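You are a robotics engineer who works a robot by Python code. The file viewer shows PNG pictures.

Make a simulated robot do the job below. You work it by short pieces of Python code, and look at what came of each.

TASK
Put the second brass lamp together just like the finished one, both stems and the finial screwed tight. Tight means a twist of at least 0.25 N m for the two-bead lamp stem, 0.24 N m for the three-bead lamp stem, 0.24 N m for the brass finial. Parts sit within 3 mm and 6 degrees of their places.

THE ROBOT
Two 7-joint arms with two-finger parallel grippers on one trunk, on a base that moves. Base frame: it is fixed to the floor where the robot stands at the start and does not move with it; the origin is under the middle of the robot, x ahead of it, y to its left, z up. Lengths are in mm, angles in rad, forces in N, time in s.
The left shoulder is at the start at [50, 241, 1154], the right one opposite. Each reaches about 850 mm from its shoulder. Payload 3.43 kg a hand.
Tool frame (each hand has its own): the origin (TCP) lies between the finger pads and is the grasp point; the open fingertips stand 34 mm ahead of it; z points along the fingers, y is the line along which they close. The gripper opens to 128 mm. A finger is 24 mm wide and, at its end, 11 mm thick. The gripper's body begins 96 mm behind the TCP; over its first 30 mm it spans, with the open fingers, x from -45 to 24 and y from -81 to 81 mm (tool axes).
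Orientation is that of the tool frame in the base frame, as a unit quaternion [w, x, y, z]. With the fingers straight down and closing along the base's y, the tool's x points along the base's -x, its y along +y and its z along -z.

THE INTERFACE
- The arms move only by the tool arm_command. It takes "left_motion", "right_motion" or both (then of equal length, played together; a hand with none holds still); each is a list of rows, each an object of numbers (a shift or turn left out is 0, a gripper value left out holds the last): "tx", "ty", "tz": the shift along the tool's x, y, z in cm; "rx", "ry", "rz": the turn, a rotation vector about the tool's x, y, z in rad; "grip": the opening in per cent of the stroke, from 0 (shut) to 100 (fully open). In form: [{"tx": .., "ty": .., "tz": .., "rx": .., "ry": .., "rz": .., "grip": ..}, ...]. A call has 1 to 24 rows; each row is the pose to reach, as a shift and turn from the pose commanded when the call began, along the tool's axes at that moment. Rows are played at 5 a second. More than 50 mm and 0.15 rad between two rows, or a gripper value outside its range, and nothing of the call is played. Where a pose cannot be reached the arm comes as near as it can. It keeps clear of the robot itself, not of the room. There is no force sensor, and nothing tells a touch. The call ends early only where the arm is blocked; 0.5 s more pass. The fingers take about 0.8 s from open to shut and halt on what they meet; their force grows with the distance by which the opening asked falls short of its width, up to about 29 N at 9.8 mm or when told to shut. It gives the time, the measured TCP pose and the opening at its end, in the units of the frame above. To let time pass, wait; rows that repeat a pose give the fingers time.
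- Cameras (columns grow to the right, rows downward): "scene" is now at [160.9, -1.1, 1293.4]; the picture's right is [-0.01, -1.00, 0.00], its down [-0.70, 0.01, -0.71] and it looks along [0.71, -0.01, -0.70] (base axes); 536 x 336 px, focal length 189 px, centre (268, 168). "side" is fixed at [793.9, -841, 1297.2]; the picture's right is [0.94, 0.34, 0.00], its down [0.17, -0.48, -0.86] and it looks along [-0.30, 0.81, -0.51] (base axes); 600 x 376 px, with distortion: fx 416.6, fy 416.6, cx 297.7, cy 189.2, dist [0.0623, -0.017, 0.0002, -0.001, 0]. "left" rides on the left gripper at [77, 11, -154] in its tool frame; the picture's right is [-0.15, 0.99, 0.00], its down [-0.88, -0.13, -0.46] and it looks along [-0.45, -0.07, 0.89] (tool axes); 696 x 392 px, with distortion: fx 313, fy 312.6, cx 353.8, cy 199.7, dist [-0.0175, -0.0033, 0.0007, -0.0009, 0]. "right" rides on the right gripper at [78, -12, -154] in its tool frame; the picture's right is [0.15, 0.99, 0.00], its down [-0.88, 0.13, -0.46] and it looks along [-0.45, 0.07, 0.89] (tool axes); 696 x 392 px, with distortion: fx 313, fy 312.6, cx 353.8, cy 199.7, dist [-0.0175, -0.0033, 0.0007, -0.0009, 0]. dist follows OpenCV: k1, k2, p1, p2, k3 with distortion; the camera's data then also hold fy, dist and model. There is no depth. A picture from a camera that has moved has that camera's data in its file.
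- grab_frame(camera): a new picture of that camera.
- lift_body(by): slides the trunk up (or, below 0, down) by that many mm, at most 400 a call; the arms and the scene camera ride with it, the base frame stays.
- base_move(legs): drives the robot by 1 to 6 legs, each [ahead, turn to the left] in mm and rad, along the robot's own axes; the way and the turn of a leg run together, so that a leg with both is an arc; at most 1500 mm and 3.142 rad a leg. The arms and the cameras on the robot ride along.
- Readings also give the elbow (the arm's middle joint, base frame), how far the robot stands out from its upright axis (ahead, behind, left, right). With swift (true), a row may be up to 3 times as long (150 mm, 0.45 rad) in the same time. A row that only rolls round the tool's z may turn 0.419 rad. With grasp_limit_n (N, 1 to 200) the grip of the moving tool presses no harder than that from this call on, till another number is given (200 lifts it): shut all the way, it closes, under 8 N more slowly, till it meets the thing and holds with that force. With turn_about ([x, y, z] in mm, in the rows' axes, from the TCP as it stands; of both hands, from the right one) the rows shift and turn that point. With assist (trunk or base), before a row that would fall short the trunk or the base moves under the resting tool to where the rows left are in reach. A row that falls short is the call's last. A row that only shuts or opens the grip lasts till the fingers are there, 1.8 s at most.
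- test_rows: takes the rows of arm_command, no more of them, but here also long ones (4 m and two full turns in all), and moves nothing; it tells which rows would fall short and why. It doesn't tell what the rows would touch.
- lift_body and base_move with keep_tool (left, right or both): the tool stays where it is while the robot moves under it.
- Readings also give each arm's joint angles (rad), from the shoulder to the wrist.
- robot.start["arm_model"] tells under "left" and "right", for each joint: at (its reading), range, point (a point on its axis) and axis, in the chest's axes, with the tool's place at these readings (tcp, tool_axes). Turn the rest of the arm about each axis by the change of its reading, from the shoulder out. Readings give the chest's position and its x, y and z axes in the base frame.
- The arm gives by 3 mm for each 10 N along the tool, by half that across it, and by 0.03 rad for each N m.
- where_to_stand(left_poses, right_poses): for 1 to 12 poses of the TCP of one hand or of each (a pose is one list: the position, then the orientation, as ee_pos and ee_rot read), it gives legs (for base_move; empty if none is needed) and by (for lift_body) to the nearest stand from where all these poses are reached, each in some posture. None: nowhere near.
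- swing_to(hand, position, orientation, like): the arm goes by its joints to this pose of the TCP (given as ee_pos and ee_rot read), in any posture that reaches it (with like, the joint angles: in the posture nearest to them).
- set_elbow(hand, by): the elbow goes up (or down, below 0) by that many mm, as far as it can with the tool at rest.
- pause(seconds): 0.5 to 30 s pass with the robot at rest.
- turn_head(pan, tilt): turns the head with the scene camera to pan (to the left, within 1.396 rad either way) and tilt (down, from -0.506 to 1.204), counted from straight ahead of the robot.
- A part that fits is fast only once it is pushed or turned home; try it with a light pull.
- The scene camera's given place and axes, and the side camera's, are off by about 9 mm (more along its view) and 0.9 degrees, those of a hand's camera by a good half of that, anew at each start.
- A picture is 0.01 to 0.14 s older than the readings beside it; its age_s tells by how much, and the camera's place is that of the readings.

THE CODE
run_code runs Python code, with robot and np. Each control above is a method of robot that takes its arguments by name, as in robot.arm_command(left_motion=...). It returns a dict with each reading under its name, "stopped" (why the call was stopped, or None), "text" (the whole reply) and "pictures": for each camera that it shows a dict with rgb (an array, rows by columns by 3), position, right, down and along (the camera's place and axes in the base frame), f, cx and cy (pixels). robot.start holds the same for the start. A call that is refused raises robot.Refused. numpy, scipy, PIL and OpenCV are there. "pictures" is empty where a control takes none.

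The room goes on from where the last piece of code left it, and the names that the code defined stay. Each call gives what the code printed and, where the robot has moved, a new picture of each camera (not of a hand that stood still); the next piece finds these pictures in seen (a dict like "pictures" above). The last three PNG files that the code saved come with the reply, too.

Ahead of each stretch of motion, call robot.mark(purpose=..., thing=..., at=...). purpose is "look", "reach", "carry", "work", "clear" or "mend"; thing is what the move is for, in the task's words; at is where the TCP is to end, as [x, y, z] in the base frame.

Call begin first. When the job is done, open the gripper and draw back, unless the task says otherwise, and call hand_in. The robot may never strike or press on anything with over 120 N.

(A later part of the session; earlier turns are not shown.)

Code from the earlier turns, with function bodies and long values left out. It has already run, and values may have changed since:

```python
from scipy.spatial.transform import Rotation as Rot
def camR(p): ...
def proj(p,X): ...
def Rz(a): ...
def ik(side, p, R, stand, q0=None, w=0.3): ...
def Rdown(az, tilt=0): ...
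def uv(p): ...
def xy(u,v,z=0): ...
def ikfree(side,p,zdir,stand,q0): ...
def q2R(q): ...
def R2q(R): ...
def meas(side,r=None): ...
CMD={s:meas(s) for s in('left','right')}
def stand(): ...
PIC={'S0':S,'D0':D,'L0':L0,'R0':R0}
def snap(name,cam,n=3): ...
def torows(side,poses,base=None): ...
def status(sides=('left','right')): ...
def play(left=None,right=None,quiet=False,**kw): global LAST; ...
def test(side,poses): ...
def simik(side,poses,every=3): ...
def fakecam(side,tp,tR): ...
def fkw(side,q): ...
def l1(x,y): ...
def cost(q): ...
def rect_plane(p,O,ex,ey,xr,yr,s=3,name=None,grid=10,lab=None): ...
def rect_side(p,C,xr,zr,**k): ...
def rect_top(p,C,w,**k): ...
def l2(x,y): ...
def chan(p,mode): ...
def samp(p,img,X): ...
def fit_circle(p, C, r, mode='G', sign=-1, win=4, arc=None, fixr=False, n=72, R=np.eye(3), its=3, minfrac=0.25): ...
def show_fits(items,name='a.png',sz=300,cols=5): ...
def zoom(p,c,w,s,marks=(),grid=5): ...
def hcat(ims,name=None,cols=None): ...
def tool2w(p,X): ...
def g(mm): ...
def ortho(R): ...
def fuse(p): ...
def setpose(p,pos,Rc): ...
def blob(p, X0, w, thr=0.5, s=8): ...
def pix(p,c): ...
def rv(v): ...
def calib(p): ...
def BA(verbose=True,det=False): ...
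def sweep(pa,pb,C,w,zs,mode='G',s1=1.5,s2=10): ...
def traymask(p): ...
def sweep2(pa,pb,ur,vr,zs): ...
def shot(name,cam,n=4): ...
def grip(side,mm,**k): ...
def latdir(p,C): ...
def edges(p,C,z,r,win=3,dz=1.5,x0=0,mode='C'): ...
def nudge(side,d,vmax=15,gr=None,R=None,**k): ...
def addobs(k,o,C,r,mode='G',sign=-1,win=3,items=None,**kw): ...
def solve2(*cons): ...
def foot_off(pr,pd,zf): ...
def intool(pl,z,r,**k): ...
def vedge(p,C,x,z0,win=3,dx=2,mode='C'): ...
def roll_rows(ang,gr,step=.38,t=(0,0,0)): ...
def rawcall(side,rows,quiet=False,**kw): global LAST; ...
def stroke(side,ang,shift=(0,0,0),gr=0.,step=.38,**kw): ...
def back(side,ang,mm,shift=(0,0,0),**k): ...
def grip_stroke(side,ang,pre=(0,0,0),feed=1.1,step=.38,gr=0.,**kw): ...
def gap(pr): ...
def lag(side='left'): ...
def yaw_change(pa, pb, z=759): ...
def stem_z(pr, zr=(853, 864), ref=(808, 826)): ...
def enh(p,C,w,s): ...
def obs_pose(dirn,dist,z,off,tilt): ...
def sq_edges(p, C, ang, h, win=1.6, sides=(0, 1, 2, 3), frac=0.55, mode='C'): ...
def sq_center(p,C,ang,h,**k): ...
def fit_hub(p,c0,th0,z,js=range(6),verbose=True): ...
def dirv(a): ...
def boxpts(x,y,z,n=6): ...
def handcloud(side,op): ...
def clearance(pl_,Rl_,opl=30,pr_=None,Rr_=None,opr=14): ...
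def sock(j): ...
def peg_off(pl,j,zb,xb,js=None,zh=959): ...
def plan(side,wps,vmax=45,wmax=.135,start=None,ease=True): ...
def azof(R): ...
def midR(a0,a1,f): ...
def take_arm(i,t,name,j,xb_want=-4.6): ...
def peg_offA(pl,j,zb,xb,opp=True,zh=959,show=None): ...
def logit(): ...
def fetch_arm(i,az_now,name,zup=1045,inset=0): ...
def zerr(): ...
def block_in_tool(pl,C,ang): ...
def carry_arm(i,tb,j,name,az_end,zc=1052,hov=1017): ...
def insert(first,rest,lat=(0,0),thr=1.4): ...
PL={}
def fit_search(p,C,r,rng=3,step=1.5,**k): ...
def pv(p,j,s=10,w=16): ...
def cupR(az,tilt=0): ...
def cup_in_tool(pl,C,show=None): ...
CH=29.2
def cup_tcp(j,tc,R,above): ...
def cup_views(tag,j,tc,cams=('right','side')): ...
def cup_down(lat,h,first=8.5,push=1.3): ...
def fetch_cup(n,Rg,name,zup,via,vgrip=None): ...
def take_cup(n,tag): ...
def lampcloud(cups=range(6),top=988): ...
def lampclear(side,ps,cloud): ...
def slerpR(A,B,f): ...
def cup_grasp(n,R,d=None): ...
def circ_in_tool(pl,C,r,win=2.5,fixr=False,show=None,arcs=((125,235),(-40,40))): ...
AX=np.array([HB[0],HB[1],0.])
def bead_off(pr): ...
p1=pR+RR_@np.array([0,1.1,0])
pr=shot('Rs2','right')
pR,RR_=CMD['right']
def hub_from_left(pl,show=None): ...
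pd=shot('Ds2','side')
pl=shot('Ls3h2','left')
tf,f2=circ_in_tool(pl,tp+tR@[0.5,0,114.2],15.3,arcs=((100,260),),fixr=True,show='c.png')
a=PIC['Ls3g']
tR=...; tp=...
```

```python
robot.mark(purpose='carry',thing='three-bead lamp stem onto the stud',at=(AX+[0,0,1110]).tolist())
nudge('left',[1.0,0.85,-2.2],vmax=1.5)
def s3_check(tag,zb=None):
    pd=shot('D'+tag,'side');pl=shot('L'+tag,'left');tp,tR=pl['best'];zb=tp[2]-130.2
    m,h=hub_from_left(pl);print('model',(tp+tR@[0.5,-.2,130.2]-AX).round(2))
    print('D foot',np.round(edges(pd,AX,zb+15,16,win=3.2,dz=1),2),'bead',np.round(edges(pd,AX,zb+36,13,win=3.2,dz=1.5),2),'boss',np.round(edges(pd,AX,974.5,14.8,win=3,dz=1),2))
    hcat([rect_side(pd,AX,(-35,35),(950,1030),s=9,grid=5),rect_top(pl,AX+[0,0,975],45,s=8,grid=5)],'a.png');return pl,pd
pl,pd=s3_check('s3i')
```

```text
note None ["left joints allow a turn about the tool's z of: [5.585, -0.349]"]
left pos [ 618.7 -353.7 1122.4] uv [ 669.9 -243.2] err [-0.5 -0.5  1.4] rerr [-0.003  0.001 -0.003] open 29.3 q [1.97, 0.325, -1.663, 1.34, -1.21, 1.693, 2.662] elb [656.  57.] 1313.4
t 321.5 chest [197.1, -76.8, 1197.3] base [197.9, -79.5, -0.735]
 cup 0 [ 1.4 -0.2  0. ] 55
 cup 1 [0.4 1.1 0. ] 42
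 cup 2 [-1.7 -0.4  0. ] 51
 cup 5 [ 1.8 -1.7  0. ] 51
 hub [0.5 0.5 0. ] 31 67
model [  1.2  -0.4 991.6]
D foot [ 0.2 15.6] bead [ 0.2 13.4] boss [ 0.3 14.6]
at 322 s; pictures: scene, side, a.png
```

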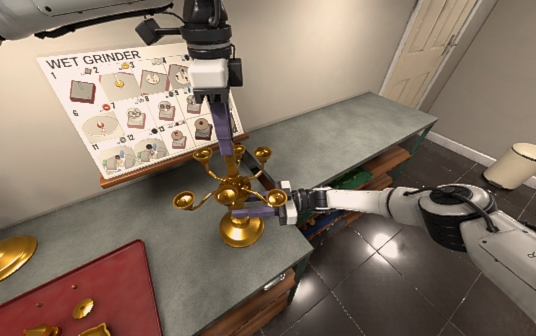

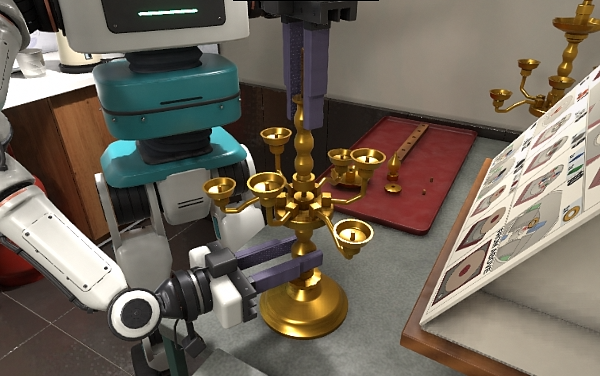

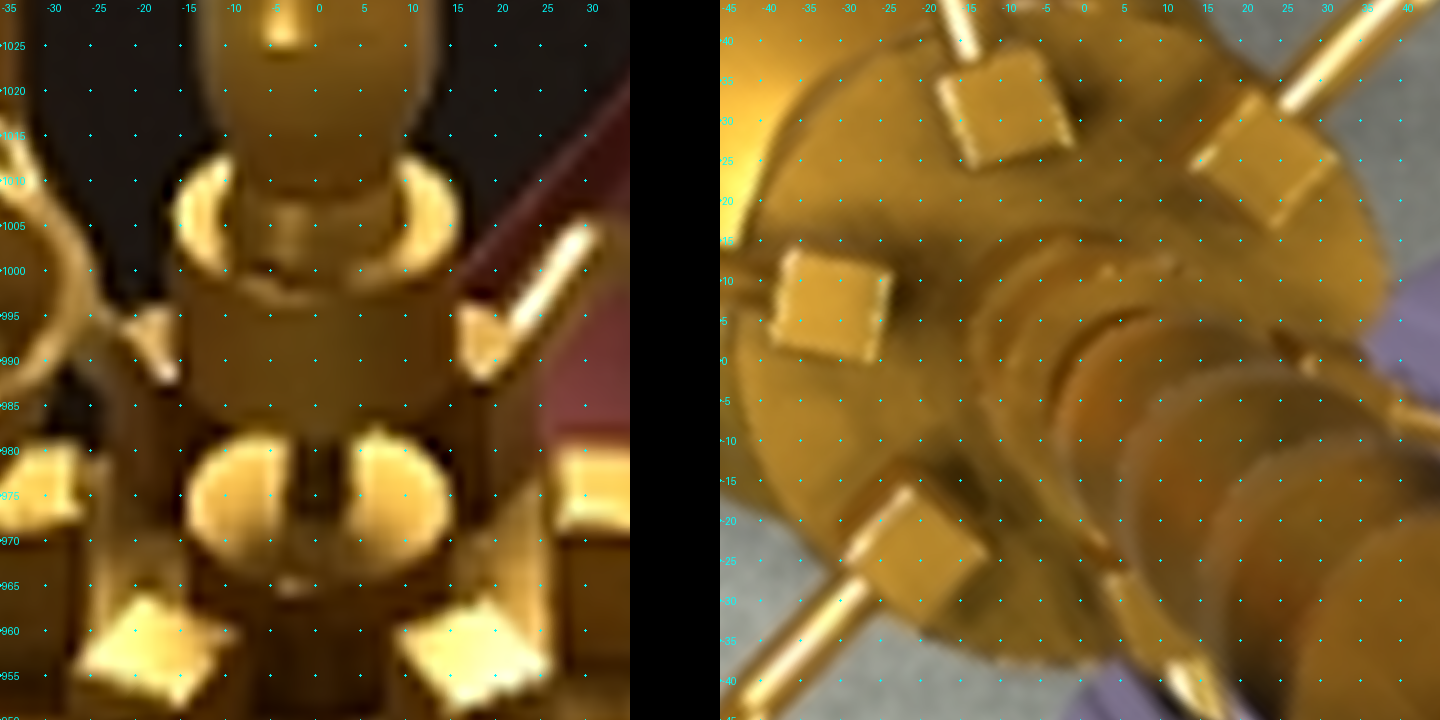

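```python
z0=zerr();nudge('left',[0,0,-7.5],vmax=2.5);print(z0,zerr())
if zerr()<z0+1.2:
    nudge('left',[0,0,-5],vmax=2.5);print(zerr())
pl,pd=s3_check('s3j')
```

```text
note None ["left joints allow a turn about the tool's z of: [5.585, -0.349]"]
left pos [ 617.9 -352.6 1112.2] uv [ 668.9 -242.3] err [-1.3  0.6 -1.3] rerr [-0.003  0.001 -0.001] open 29.3 q [1.96, 0.332, -1.669, 1.358, -1.216, 1.677, 2.67] elb [656.  59.] 1311.4
t 322.8 chest [197.1, -76.7, 1197.3] base [198.0, -79.5, -0.735]
1.400000000000091 -1.2999999999999545
note None ["left joints allow a turn about the tool's z of: [5.585, -0.349]"]
left pos [ 619.2 -353.3 1109.7] uv [ 670.3 -242.8] err [-0.  -0.1  1.2] rerr [-0.003  0.001 -0.001] open 29.3 q [1.955, 0.333, -1.67, 1.361, -1.222, 1.672, 2.67] elb [656.  57.] 1308.8
t 323.6 chest [196.9, -76.5, 1197.4] base [198.0, -79.4, -0.735]
1.2000000000000455
 cup 0 [1.2 0.5 0. ] 41
 cup 1 [0.2 1.4 0. ] 42
 cup 2 [-1.5  0.1  0. ] 49
 cup 5 [ 1.5 -0.5  0. ] 48
 hub [ 0.2 -0.6  0. ] 40 67
model [  1.1   0.7 979.3]
D foot [ 2.5 16.7] bead [ 0.8 13.3] boss [ 0.5 14.4]
at 324 s; pictures: scene, left, side, a.png
```

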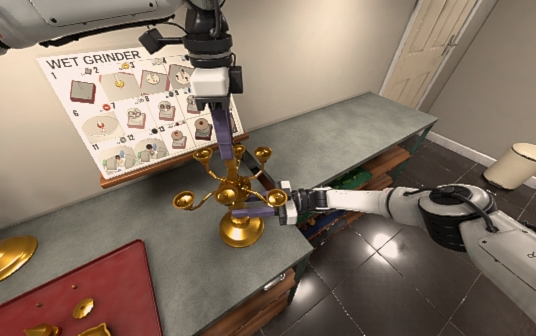

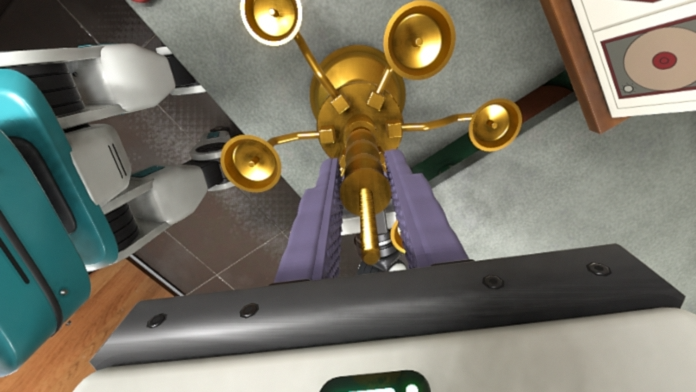

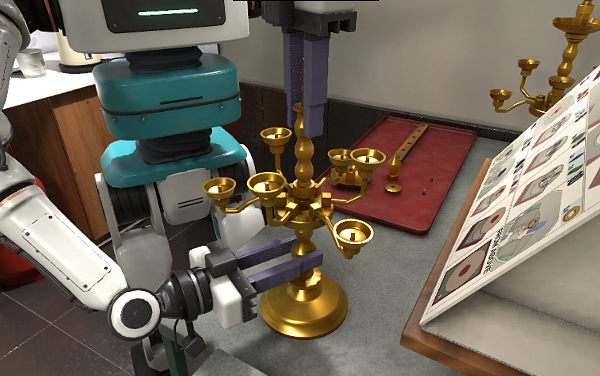

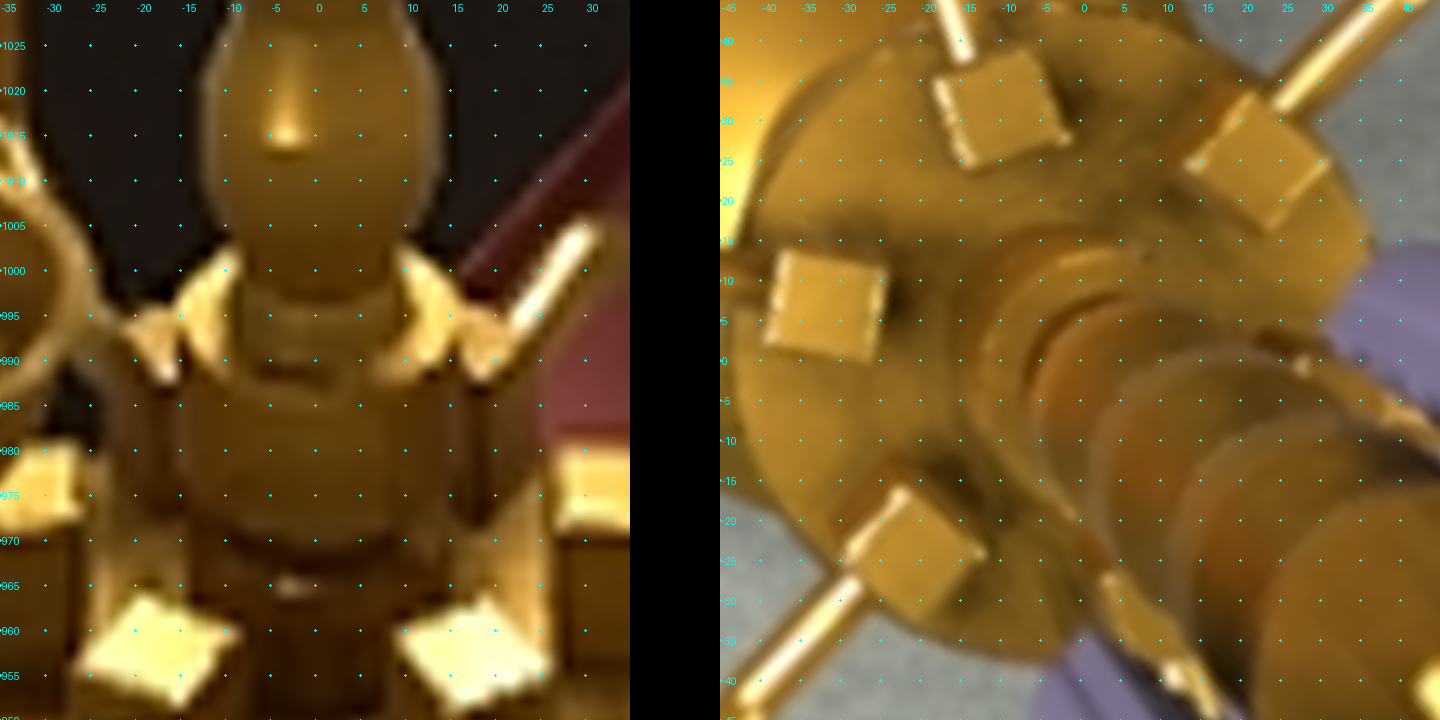

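```python
robot.mark(purpose='work',thing='screw the three-bead lamp stem tight',at=(AX+[0,0,1104]).tolist())
pd0=PIC['Ds3j']
stroke('left',5.35,shift=(0,0,-1.0));print('lag',lag())
def s3_height(tag):
    pd=shot('D'+tag,'side');a=PIC['Ds3j']
    # vertical shift of the stem against the picture at the thread's start
    zs=np.arange(1000,1062,.1);out=[]
    for P_ in (a,pd):
        e=latdir(P_,AX);xs=np.arange(-18,18,.25);X=AX+xs[None,:,None]*e+zs[:,None,None]*np.array([0,0,1.]);im=samp(P_,P_['rgb'][...,0].astype(np.float32)-P_['rgb'][...,2],X)[0]
        out.append((im>22).sum(1)*.25)
    sh=np.arange(-80,20);er=[np.mean((out[0][100:500]-out[1][100+s:500+s])**2) for s in sh]
    print('stem went',sh[np.argmin(er)]*.1);return pd
pd=s3_height('s3k');hcat([rect_side(pd0,AX,(-35,35),(950,1060),s=7,grid=5),rect_side(pd,AX,(-35,35),(950,1060),s=7,grid=5)],'a.png')
```

```text
note None ["left joints allow a turn about the tool's z of: [0.349, -6.109]"]
left pos [ 617.6 -351.9 1107.7] uv [ 668.5 -241.6] err [-1.6  1.3  0.2] rerr [ 0.002 -0.001 -0.003] open 29.3 q [1.813, 0.332, -1.456, 1.363, -1.379, 1.805, -2.644] elb [667.  50.] 1270.3
right pos [ 606.7 -368.1  874.1] uv [ 660.5 -259.5] err [-0.4 -1.7  0.5] rerr [0.002 0.002 0.005] open 38.8 q [1.194, 0.269, -2.096, 0.895, -2.646, -1.087, -2.367] elb [ 317. -478.] 1079.0
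t 327.4 chest [197.0, -75.9, 1197.4] base [198.0, -79.4, -0.735]
lag -0.0034
stem went -1.1
at 327 s; pictures: scene, left, side, a.png
```

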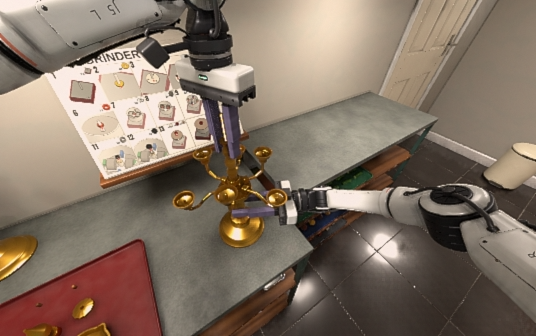

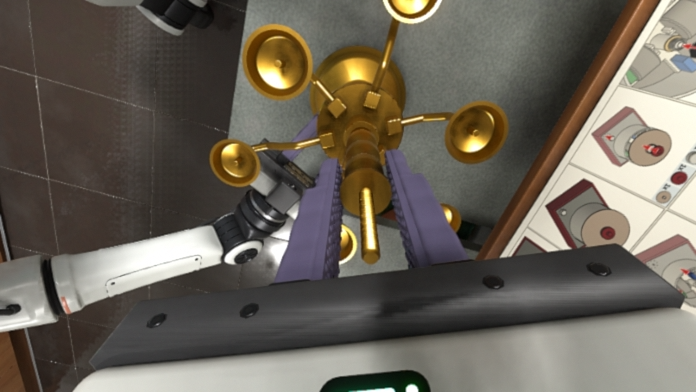

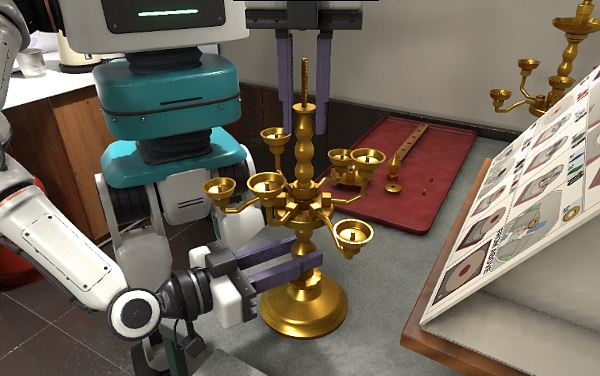

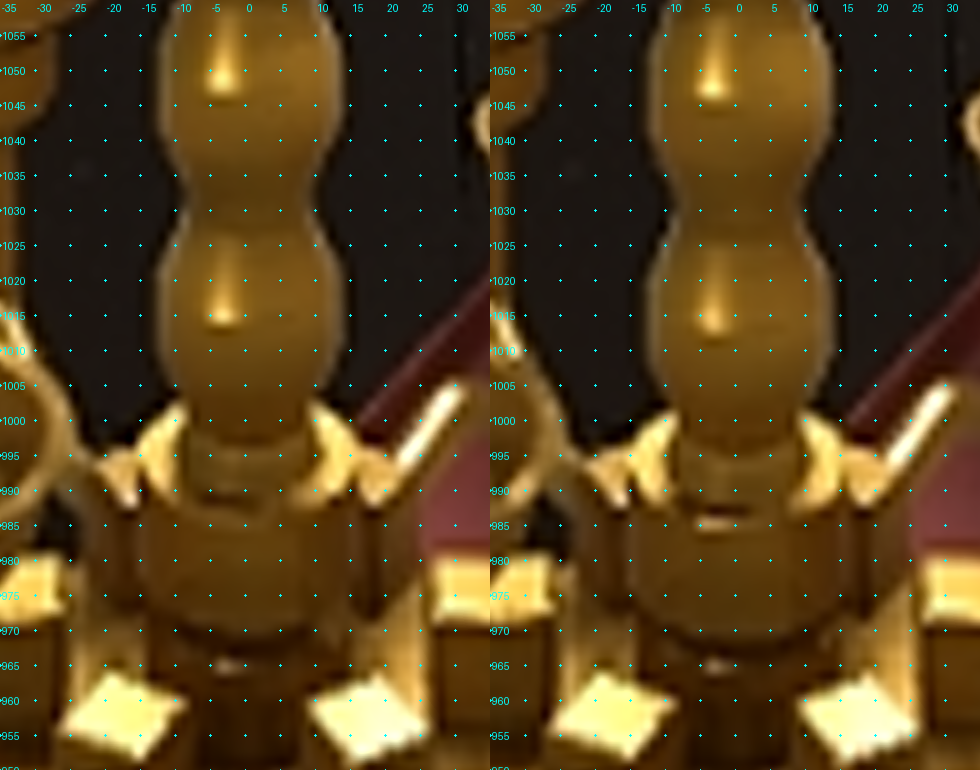

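```python
back('left',5.35,42)
pl=shot('Ls3l','left');tp,tR=pl['best']
t,f=circ_in_tool(pl,AX+[0,0,1109.2],15,arcs=((60,300),),fixr=True,show='a.png');pd=s3_height('s3l')
```

```text
note None ["left joints allow a turn about the tool's z of: [5.585, -0.698]"]
left pos [ 619.2 -352.4 1105. ] uv [ 670.1 -241.9] err [-0.   0.8 -2.5] rerr [-0.002 -0.001 -0.001] open 42.4 q [2.121, 0.3, -1.943, 1.379, -1.021, 1.499, 2.602] elb [640.  60.] 1353.8
right pos [ 606.7 -368.1  874.1] uv [ 660.5 -259.5] err [-0.4 -1.7  0.5] rerr [0.002 0.002 0.005] open 38.8 q [1.187, 0.264, -2.096, 0.881, -2.648, -1.094, -2.367] elb [ 321. -474.] 1077.6
t 331.3 chest [197.4, -77.4, 1200.2] base [197.9, -79.5, -0.735]
circle [ 620.2 -353.5 1109.2] 15 50 60 in tool [-0.   0.6 -4.4]
stem went -1.1
at 331 s; pictures: scene, left, side, a.png
```

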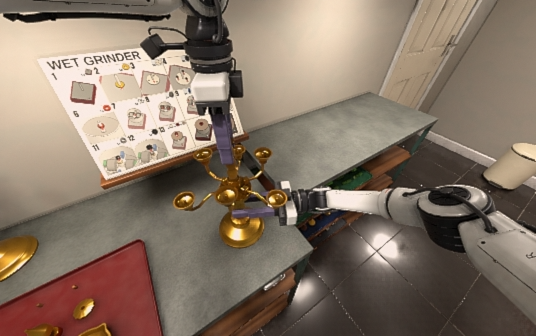

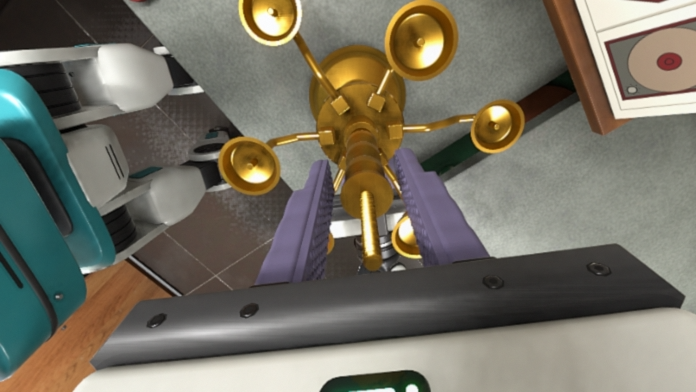

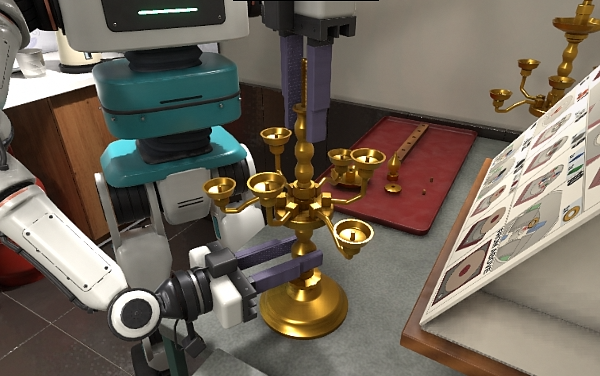

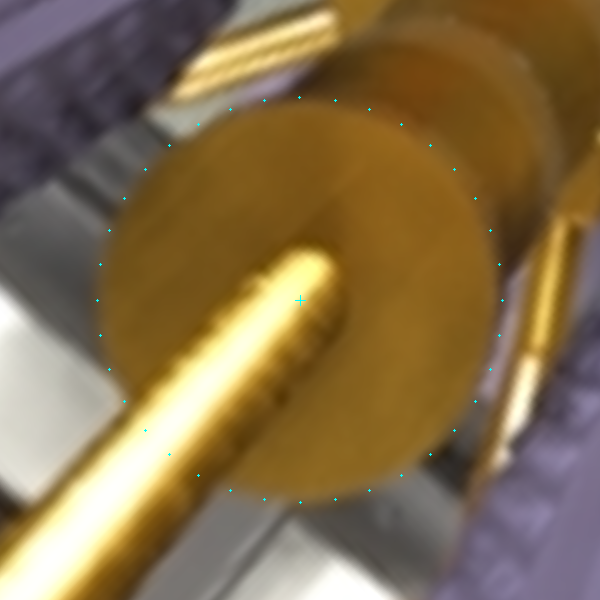

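```python
grip_stroke('left',5.35,feed=1.0);print('lag',lag());pd=s3_height('s3m')
back('left',5.35,42,quiet=True)
pl=shot('Ls3n','left');t,f=circ_in_tool(pl,AX+[0,0,1108.1],15,arcs=((60,300),),fixr=True)
if np.hypot(t[0],t[1])<1.8:
    grip_stroke('left',5.35,feed=1.0);print('lag',lag());pd=s3_height('s3o')
hcat([rect_side(pd0,AX,(-35,35),(950,1060),s=7,grid=5),rect_side(pd,AX,(-35,35),(950,1060),s=7,grid=5)],'a.png')
```

```text
note None ["left joints allow a turn about the tool's z of: [0.349, -6.109]"]
left pos [ 619.5 -350.6 1103.3] uv [ 670.1 -240. ] err [ 0.3  2.6 -3.2] rerr [ 0.003 -0.002  0.001] open 29.4 q [1.801, 0.335, -1.461, 1.375, -1.389, 1.796, -2.632] elb [670.  52.] 1268.8
right pos [ 606.7 -368.1  874.1] uv [ 660.5 -259.5] err [-0.4 -1.7  0.5] rerr [0.001 0.003 0.004] open 38.8 q [1.187, 0.264, -2.096, 0.881, -2.648, -1.096, -2.367] elb [ 321. -474.] 1077.6
t 336.0 chest [197.4, -77.4, 1200.2] base [197.9, -79.4, -0.735]
lag 0.001
stem went -2.1
circle [ 620.4 -353.2 1108.1] 15 53 60 in tool [ 0.7  0.1 -1.9]
note None ["left joints allow a turn about the tool's z of: [0.349, -6.109]"]
left pos [ 618.2 -353.5 1105.2] uv [ 669.3 -243.1] err [-1.  -0.3 -0.3] rerr [ 0.002 -0.001 -0.006] open 29.2 q [1.794, 0.335, -1.45, 1.374, -1.398, 1.801, -2.641] elb [669.  48.] 1270.2
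right pos [ 606.8 -368.1  874.1] uv [ 660.6 -259.4] err [-0.3 -1.7  0.5] rerr [0.001 0.003 0.002] open 38.8 q [1.185, 0.262, -2.096, 0.878, -2.648, -1.096, -2.367] elb [ 322. -473.] 1079.7
t 345.0 chest [197.1, -77.3, 1201.2] base [197.9, -79.5, -0.735]
lag -0.0062
stem went -3.1
at 345 s; pictures: scene, left, side, a.png
```

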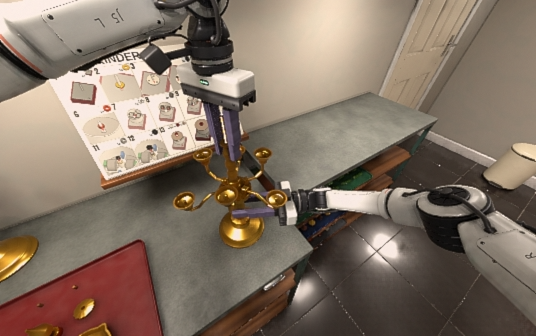

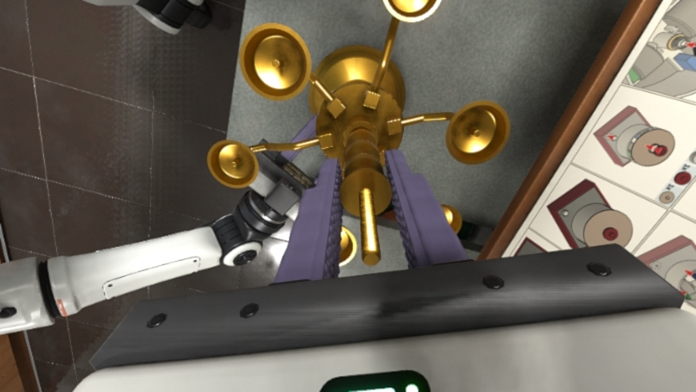

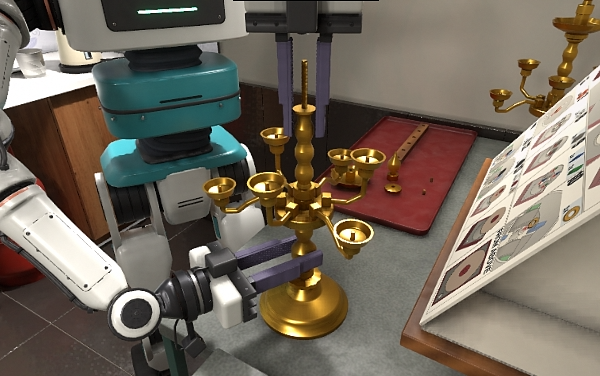

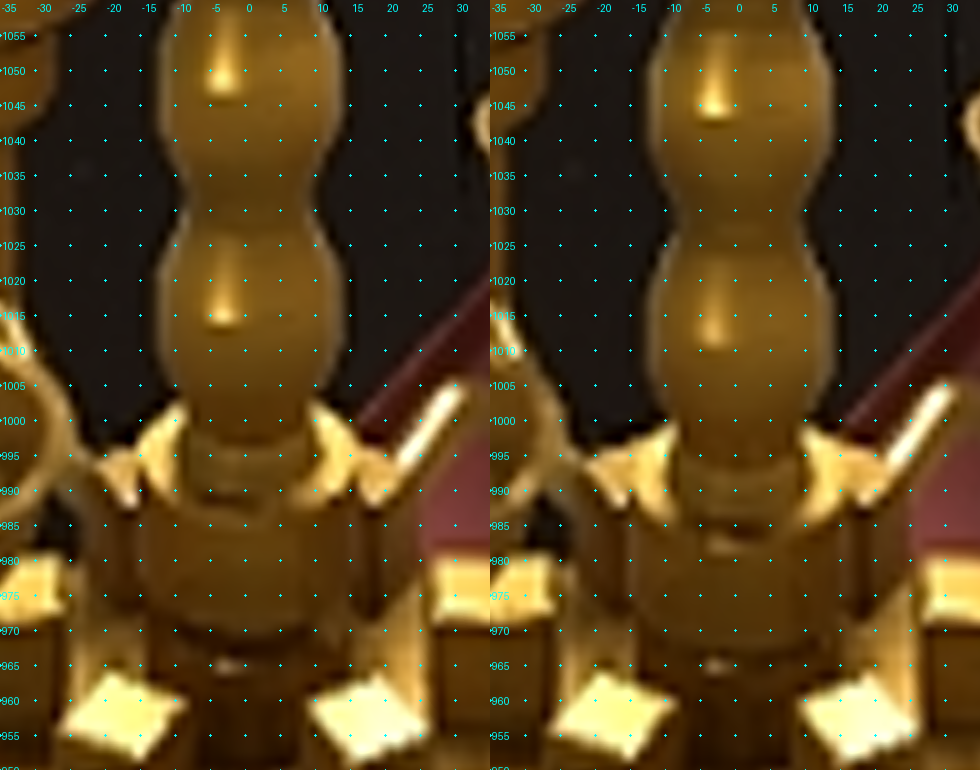

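```python
back('left',5.35,42,quiet=True)
pl=shot('Ls3p','left');t,f=circ_in_tool(pl,AX+[0,0,1107.1],15,arcs=((60,300),),fixr=True)
if np.hypot(t[0],t[1])<1.8:
    grip_stroke('left',5.35,feed=1.0);print('lag',lag());pd=s3_height('s3q')
hcat([rect_side(pd0,AX,(-35,35),(950,1060),s=7,grid=5),rect_side(pd,AX,(-35,35),(950,1060),s=7,grid=5)],'a.png')
```

```text
circle [ 619.  -353.5 1107.1] 15 51 60 in tool [-0.7 -0.3 -1.8]
note None ["left joints allow a turn about the tool's z of: [0.349, -6.109]"]
left pos [ 619.7 -351.8 1103.8] uv [ 670.5 -241.2] err [ 0.5  1.4 -0.7] rerr [ 0.004  0.002 -0.002] open 29.3 q [1.798, 0.337, -1.463, 1.375, -1.388, 1.791, -2.637] elb [668.  52.] 1271.2
right pos [ 606.8 -368.1  874.1] uv [ 660.6 -259.4] err [-0.3 -1.7  0.5] rerr [ 0.001  0.005 -0.001] open 38.8 q [1.183, 0.26, -2.096, 0.873, -2.648, -1.1, -2.367] elb [ 322. -472.] 1078.1
t 353.0 chest [197.2, -76.6, 1201.1] base [198.0, -79.4, -0.735]
lag -0.0018
stem went -4.2
at 353 s; pictures: scene, side, a.png
```

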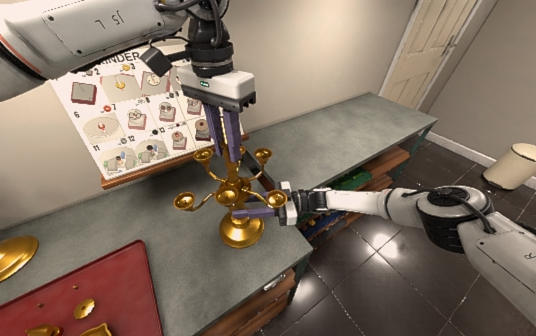

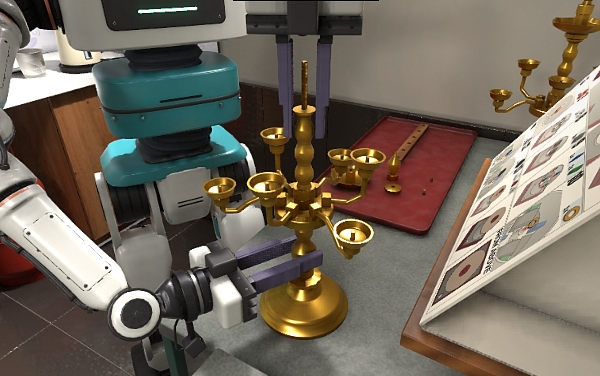

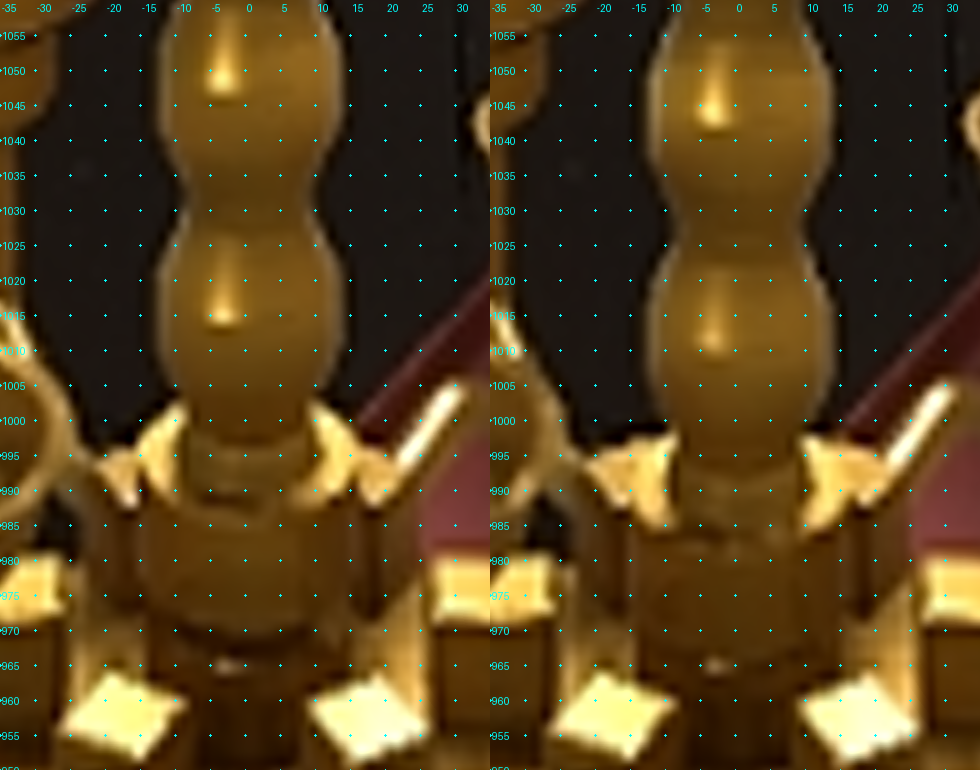

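```python
back('left',5.35,42,quiet=True)
pl=shot('Ls3r','left');t,f=circ_in_tool(pl,AX+[0,0,1106.1],15,arcs=((60,300),),fixr=True)
if np.hypot(t[0],t[1])<1.8:
    grip_stroke('left',4.3,feed=0.8,step=.33);print('lag',lag(),'right',lag('right'));pd=s3_height('s3s')
pa=shot('Ls3s','left')
hcat([rect_side(pd0,AX,(-35,35),(950,1060),s=7,grid=5),rect_side(pd,AX,(-35,35),(950,1060),s=7,grid=5)],'a.png')
```

```text
circle [ 619.2 -353.5 1106.1] 15 48 60 in tool [-0.2 -0.  -2.8]
note None ["left joints allow a turn about the tool's z of: [1.396, -5.061]"]
left pos [ 618.1 -352.6 1102.4] uv [ 669.1 -242.2] err [-1.1  0.6 -1.3] rerr [0.006 0.003 0.006] open 29.3 q [1.827, 0.335, -1.51, 1.37, -1.354, 1.763, -1.587] elb [665.  51.] 1280.0
right pos [ 606.8 -368.1  874.1] uv [ 660.6 -259.4] err [-0.3 -1.7  0.5] rerr [ 0.001  0.005 -0.001] open 38.8 q [1.183, 0.262, -2.094, 0.878, -2.646, -1.094, -2.368] elb [ 320. -473.] 1076.5
t 360.9 chest [196.6, -76.3, 1200.6] base [198.0, -79.4, -0.734]
lag 0.0063 right -0.0012
stem went -4.7
at 361 s; pictures: scene, left, side, a.png
```

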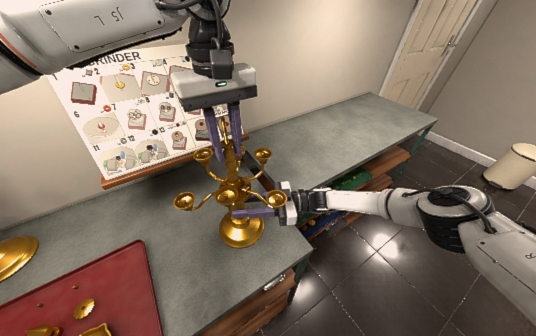

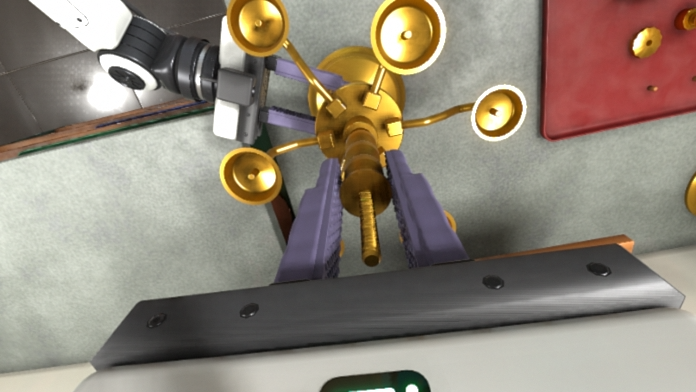

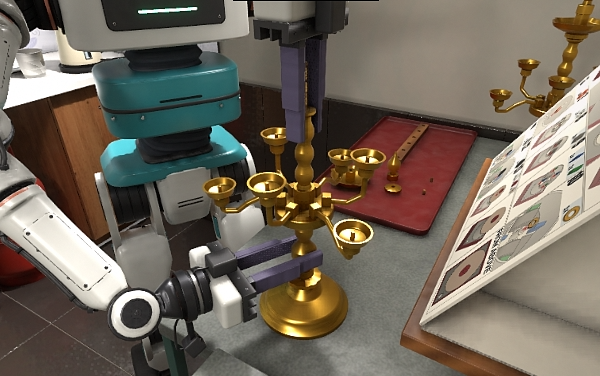

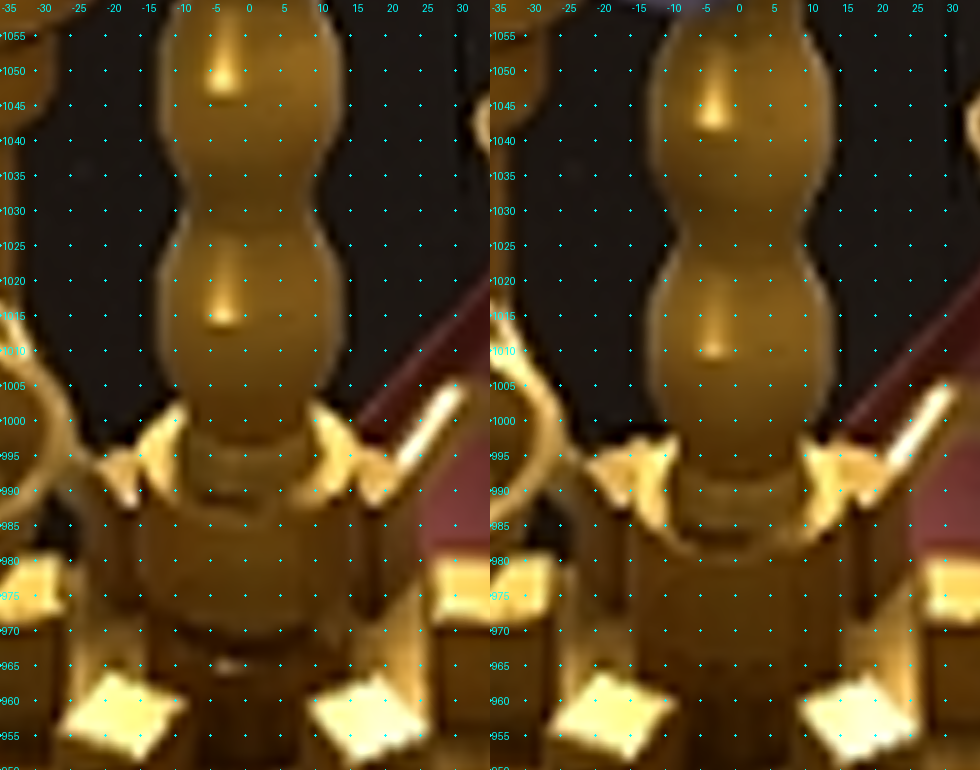

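```python
stroke('left',0.7,step=.15);print('lag',lag(),'right',lag('right'));pd=s3_height('s3t')
pa=shot('Ls3t','left',8)
print('camera yaw lag',Rot.from_matrix(pa['best'][1]@CMD['left'][1].T).as_rotvec()[2])
```

```text
note None ["left joints allow a turn about the tool's z of: [0.698, -5.411]"]
left pos [ 618.6 -352.9 1102.5] uv [ 669.6 -242.5] err [-0.6  0.3 -1.2] rerr [-0.004  0.002  0.015] open 29.5 q [1.796, 0.34, -1.463, 1.379, -1.393, 1.785, -2.272] elb [667.  51.] 1270.0
right pos [ 606.7 -368.   874.1] uv [ 660.5 -259.4] err [-0.4 -1.6  0.5] rerr [ 0.001  0.003 -0.002] open 38.8 q [1.183, 0.264, -2.094, 0.883, -2.644, -1.089, -2.372] elb [ 320. -473.] 1076.5
t 362.3 chest [196.6, -76.5, 1200.7] base [197.9, -79.5, -0.735]
lag 0.0155 right -0.0018
stem went -4.800000000000001
camera yaw lag 0.014589045074024445
at 362 s; pictures: scene, left, side
```

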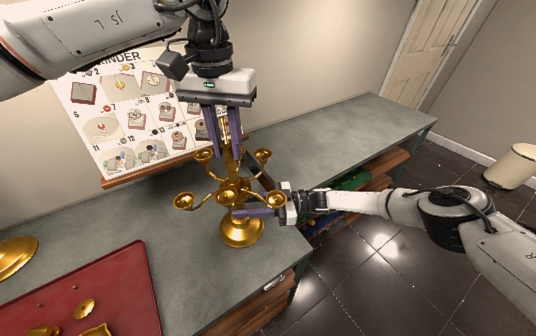

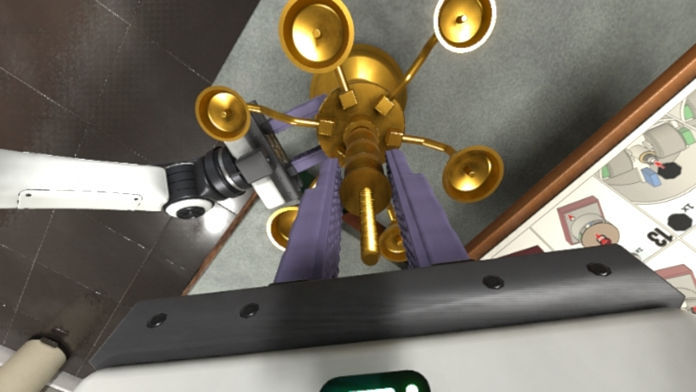

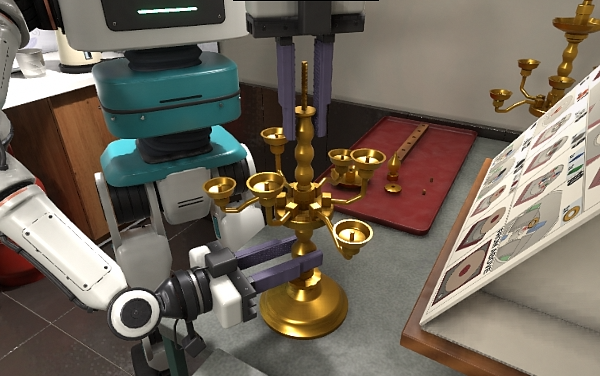

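```python
p0,Rn=CMD['left']
robot.mark(purpose='clear',thing='three-bead lamp stem',at=(p0*[1,1,0]+[0,0,1215]).tolist())
grip('left',46)
pb=shot('Ls3u','left',8);dy=yaw_change(pa,pb);print('twist',-dy/.03,'lag',lag())
pl=PIC['Lc6'];WA=np.array([702.1,65.1,775.])
hcat([rect_side(PIC[k],WA,(-30,30),(750,795),s=8,grid=5) for k in ('Dc6d','Lc5','R11')],'a.png')
hcat([rect_top(PIC[k],WA,30,s=8,grid=5) for k in ('Lc6','Lc2','Ls3s')],'b.png')
```

```text
note None ["left joints allow a turn about the tool's z of: [0.698, -5.411]"]
left pos [ 620.4 -352.1 1101.9] uv [ 671.3 -241.4] err [ 1.2  1.1 -1.8] rerr [-0.004  0.     0.002] open 45.7 q [1.796, 0.342, -1.461, 1.381, -1.393, 1.785, -2.283] elb [670.  51.] 1272.4
t 363.0 chest [196.8, -76.1, 1200.7] base [198.0, -79.4, -0.735]
pts 32 shift [-1.18  2.7   0.04] rot [-0.0041 -0.0057 -0.01  ] med 0.0691429554310048
twist 0.33241729050028274 lag 0.0021
at 363 s; pictures: scene, left, side, a.png, b.png
```

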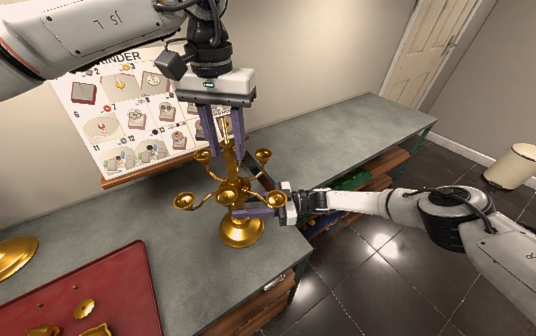

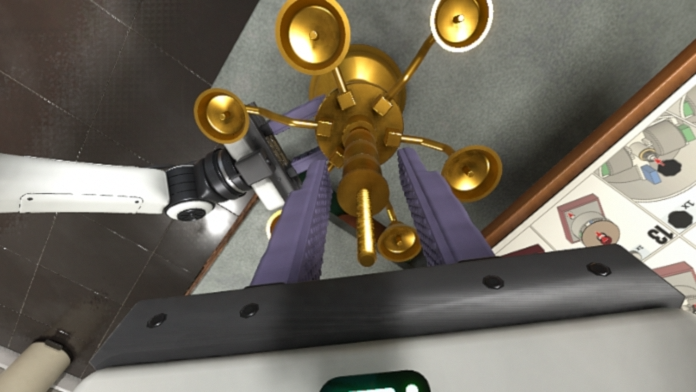

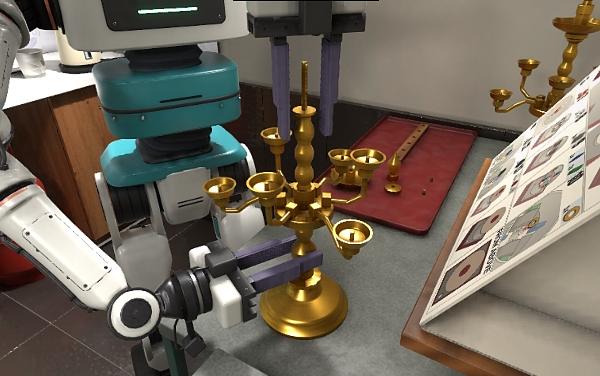

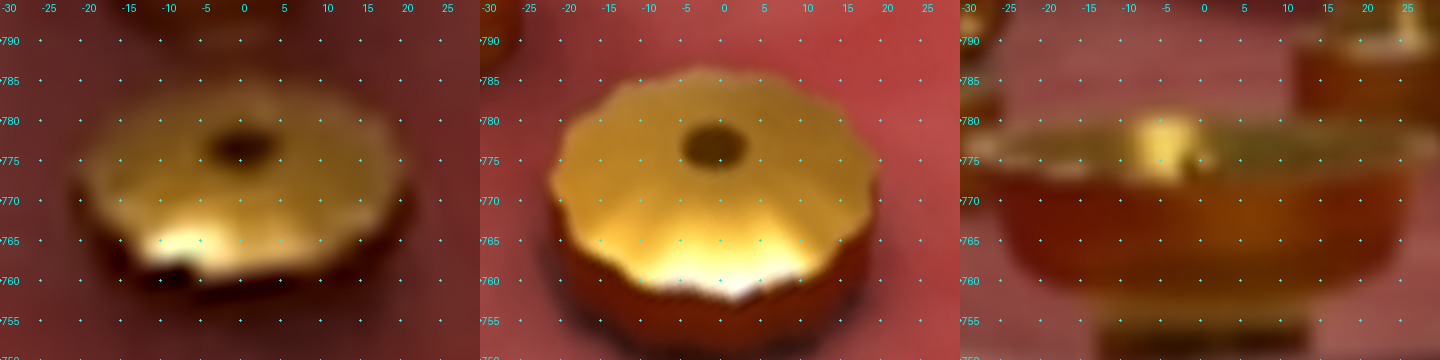

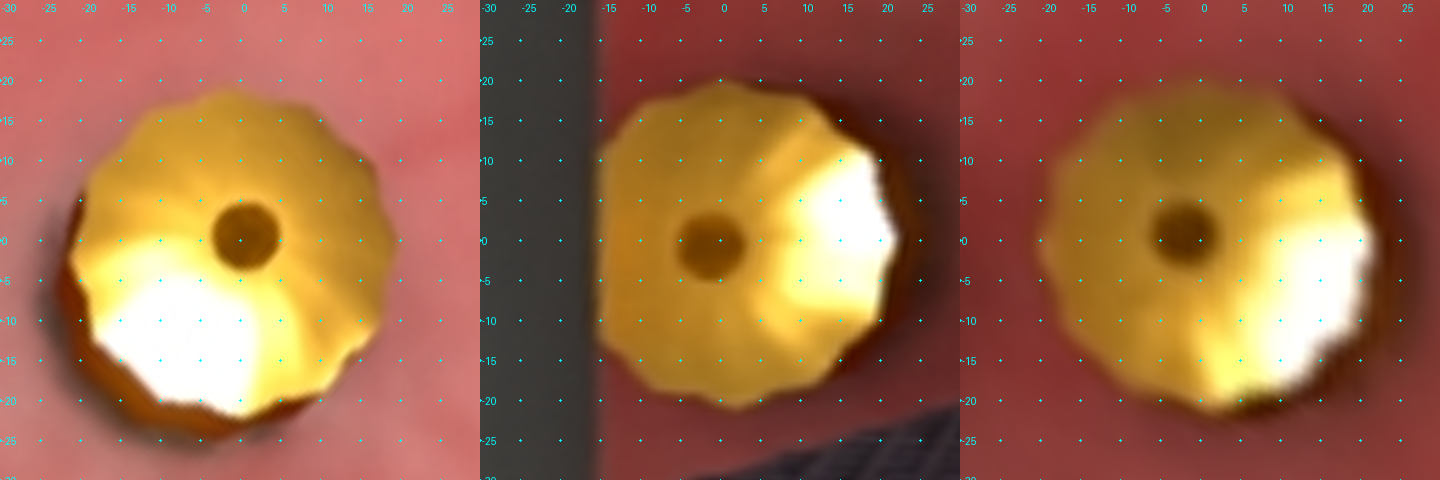

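```python
def yaw_lamp(pa,pb):
    A=[];B=[]
    q=dict(pb);setpose(q,pa['position'],camR(pa))
    for k in range(6):
        X=PL[k]+[0,0,CH];px=proj(pa,X)[0]
        if not(20<px[0]<676 and 5<px[1]<215) or (290<px[0]<450 and px[1]>140): continue
        fa=fit_circle(pa,X,24.3,'C',win=3,fixr=True,n=144);fb=fit_circle(q,fa['C'],24.3,'C',win=4,fixr=True,n=144);fb=fit_circle(q,fb['C'],24.3,'C',win=2,fixr=True,n=144)
        A.append(fa['C'][:2]);B.append(fb['C'][:2]);print(k,(fb['C']-fa['C']).round(2),fa['n'],fb['n'])
    A=np.array(A)-np.mean(A,0);B=np.array(B)-np.mean(B,0);a=np.arctan2((A[:,0]*B[:,1]-A[:,1]*B[:,0]).sum(),(A*B).sum());print('lamp seems turned by',round(a,4),'twist',round(a/.03,2));return a
yaw_lamp(pa,pb)
FL=np.array([1010.,221,1145]);c=[]
for k,p in PIC.items():
    d=FL-p['position']
    if 'cam' not in p or d@camR(p)[:,2]<=0: continue
    px=proj(p,FL)[0];H,W=p['rgb'].shape[:2]
    if 10<px[0]<W-10 and 10<px[1]<H-10 and not(p['cam'] in('left','right') and px[1]>265+ (350-px[0])*.13): c.append((k,round(np.linalg.norm(d)),round(np.degrees(np.arcsin(-d[2]/np.linalg.norm(d))))))
print([x for x in c if x[0][0]!='D'])
```

```text
0 [-1.3 -0.4  0. ] 84 73
1 [-1.7  2.9  0. ] 83 35
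2 [-1.3  1.4  0. ] 85 46
3 [-0.4 -2.5  0. ] 84 85
lamp seems turned by 0.0099 twist 0.33
[('S0', 890, 10), ('L1', 630, 13), ('L2', 454, -16), ('L7', 755, -7), ('Rs0', 941, -21), ('Lc6d', 610, 4), ('Rs1', 941, -21), ('Rs2', 941, -21)]
at 363 s; pictures: none, as the robot has not moved
```

```python
for k in ('L1','L2'):
    if 'best' not in PIC[k]: calib(PIC[k])
hcat([rect_side(PIC[k],FL,(-75,75),(1070,1250),s=3.2,grid=10) for k in ('L1','L2','Lc6d')],'a.png')
p=PIC['Dc6d'];ims=[rect_side(PIC[k],FL,(-75,75),(1070,1250),s=3.2,grid=10) for k in ('Dc6d','S0','L7')];hcat(ims,'b.png')
DI=np.array([592.3,75.5,787.])
hcat([rect_top(PIC['Lc6'],DI,70,s=5,grid=10),rect_side(PIC['Lc5'],DI,(-70,70),(740,830),s=5,grid=10)],'c.png')
for k in ('L1','L2','Lc6d','Dc6d','S0','L7'): d=FL-PIC[k]['position'];print(k,np.degrees(np.arctan2(d[1],d[0])).round(1))
```

```text
L1 34.1
L2 28.2
Lc6d 50.9
Dc6d 78.3
S0 14.7
L7 59.8
at 363 s; pictures: a.png, b.png, c.png
```

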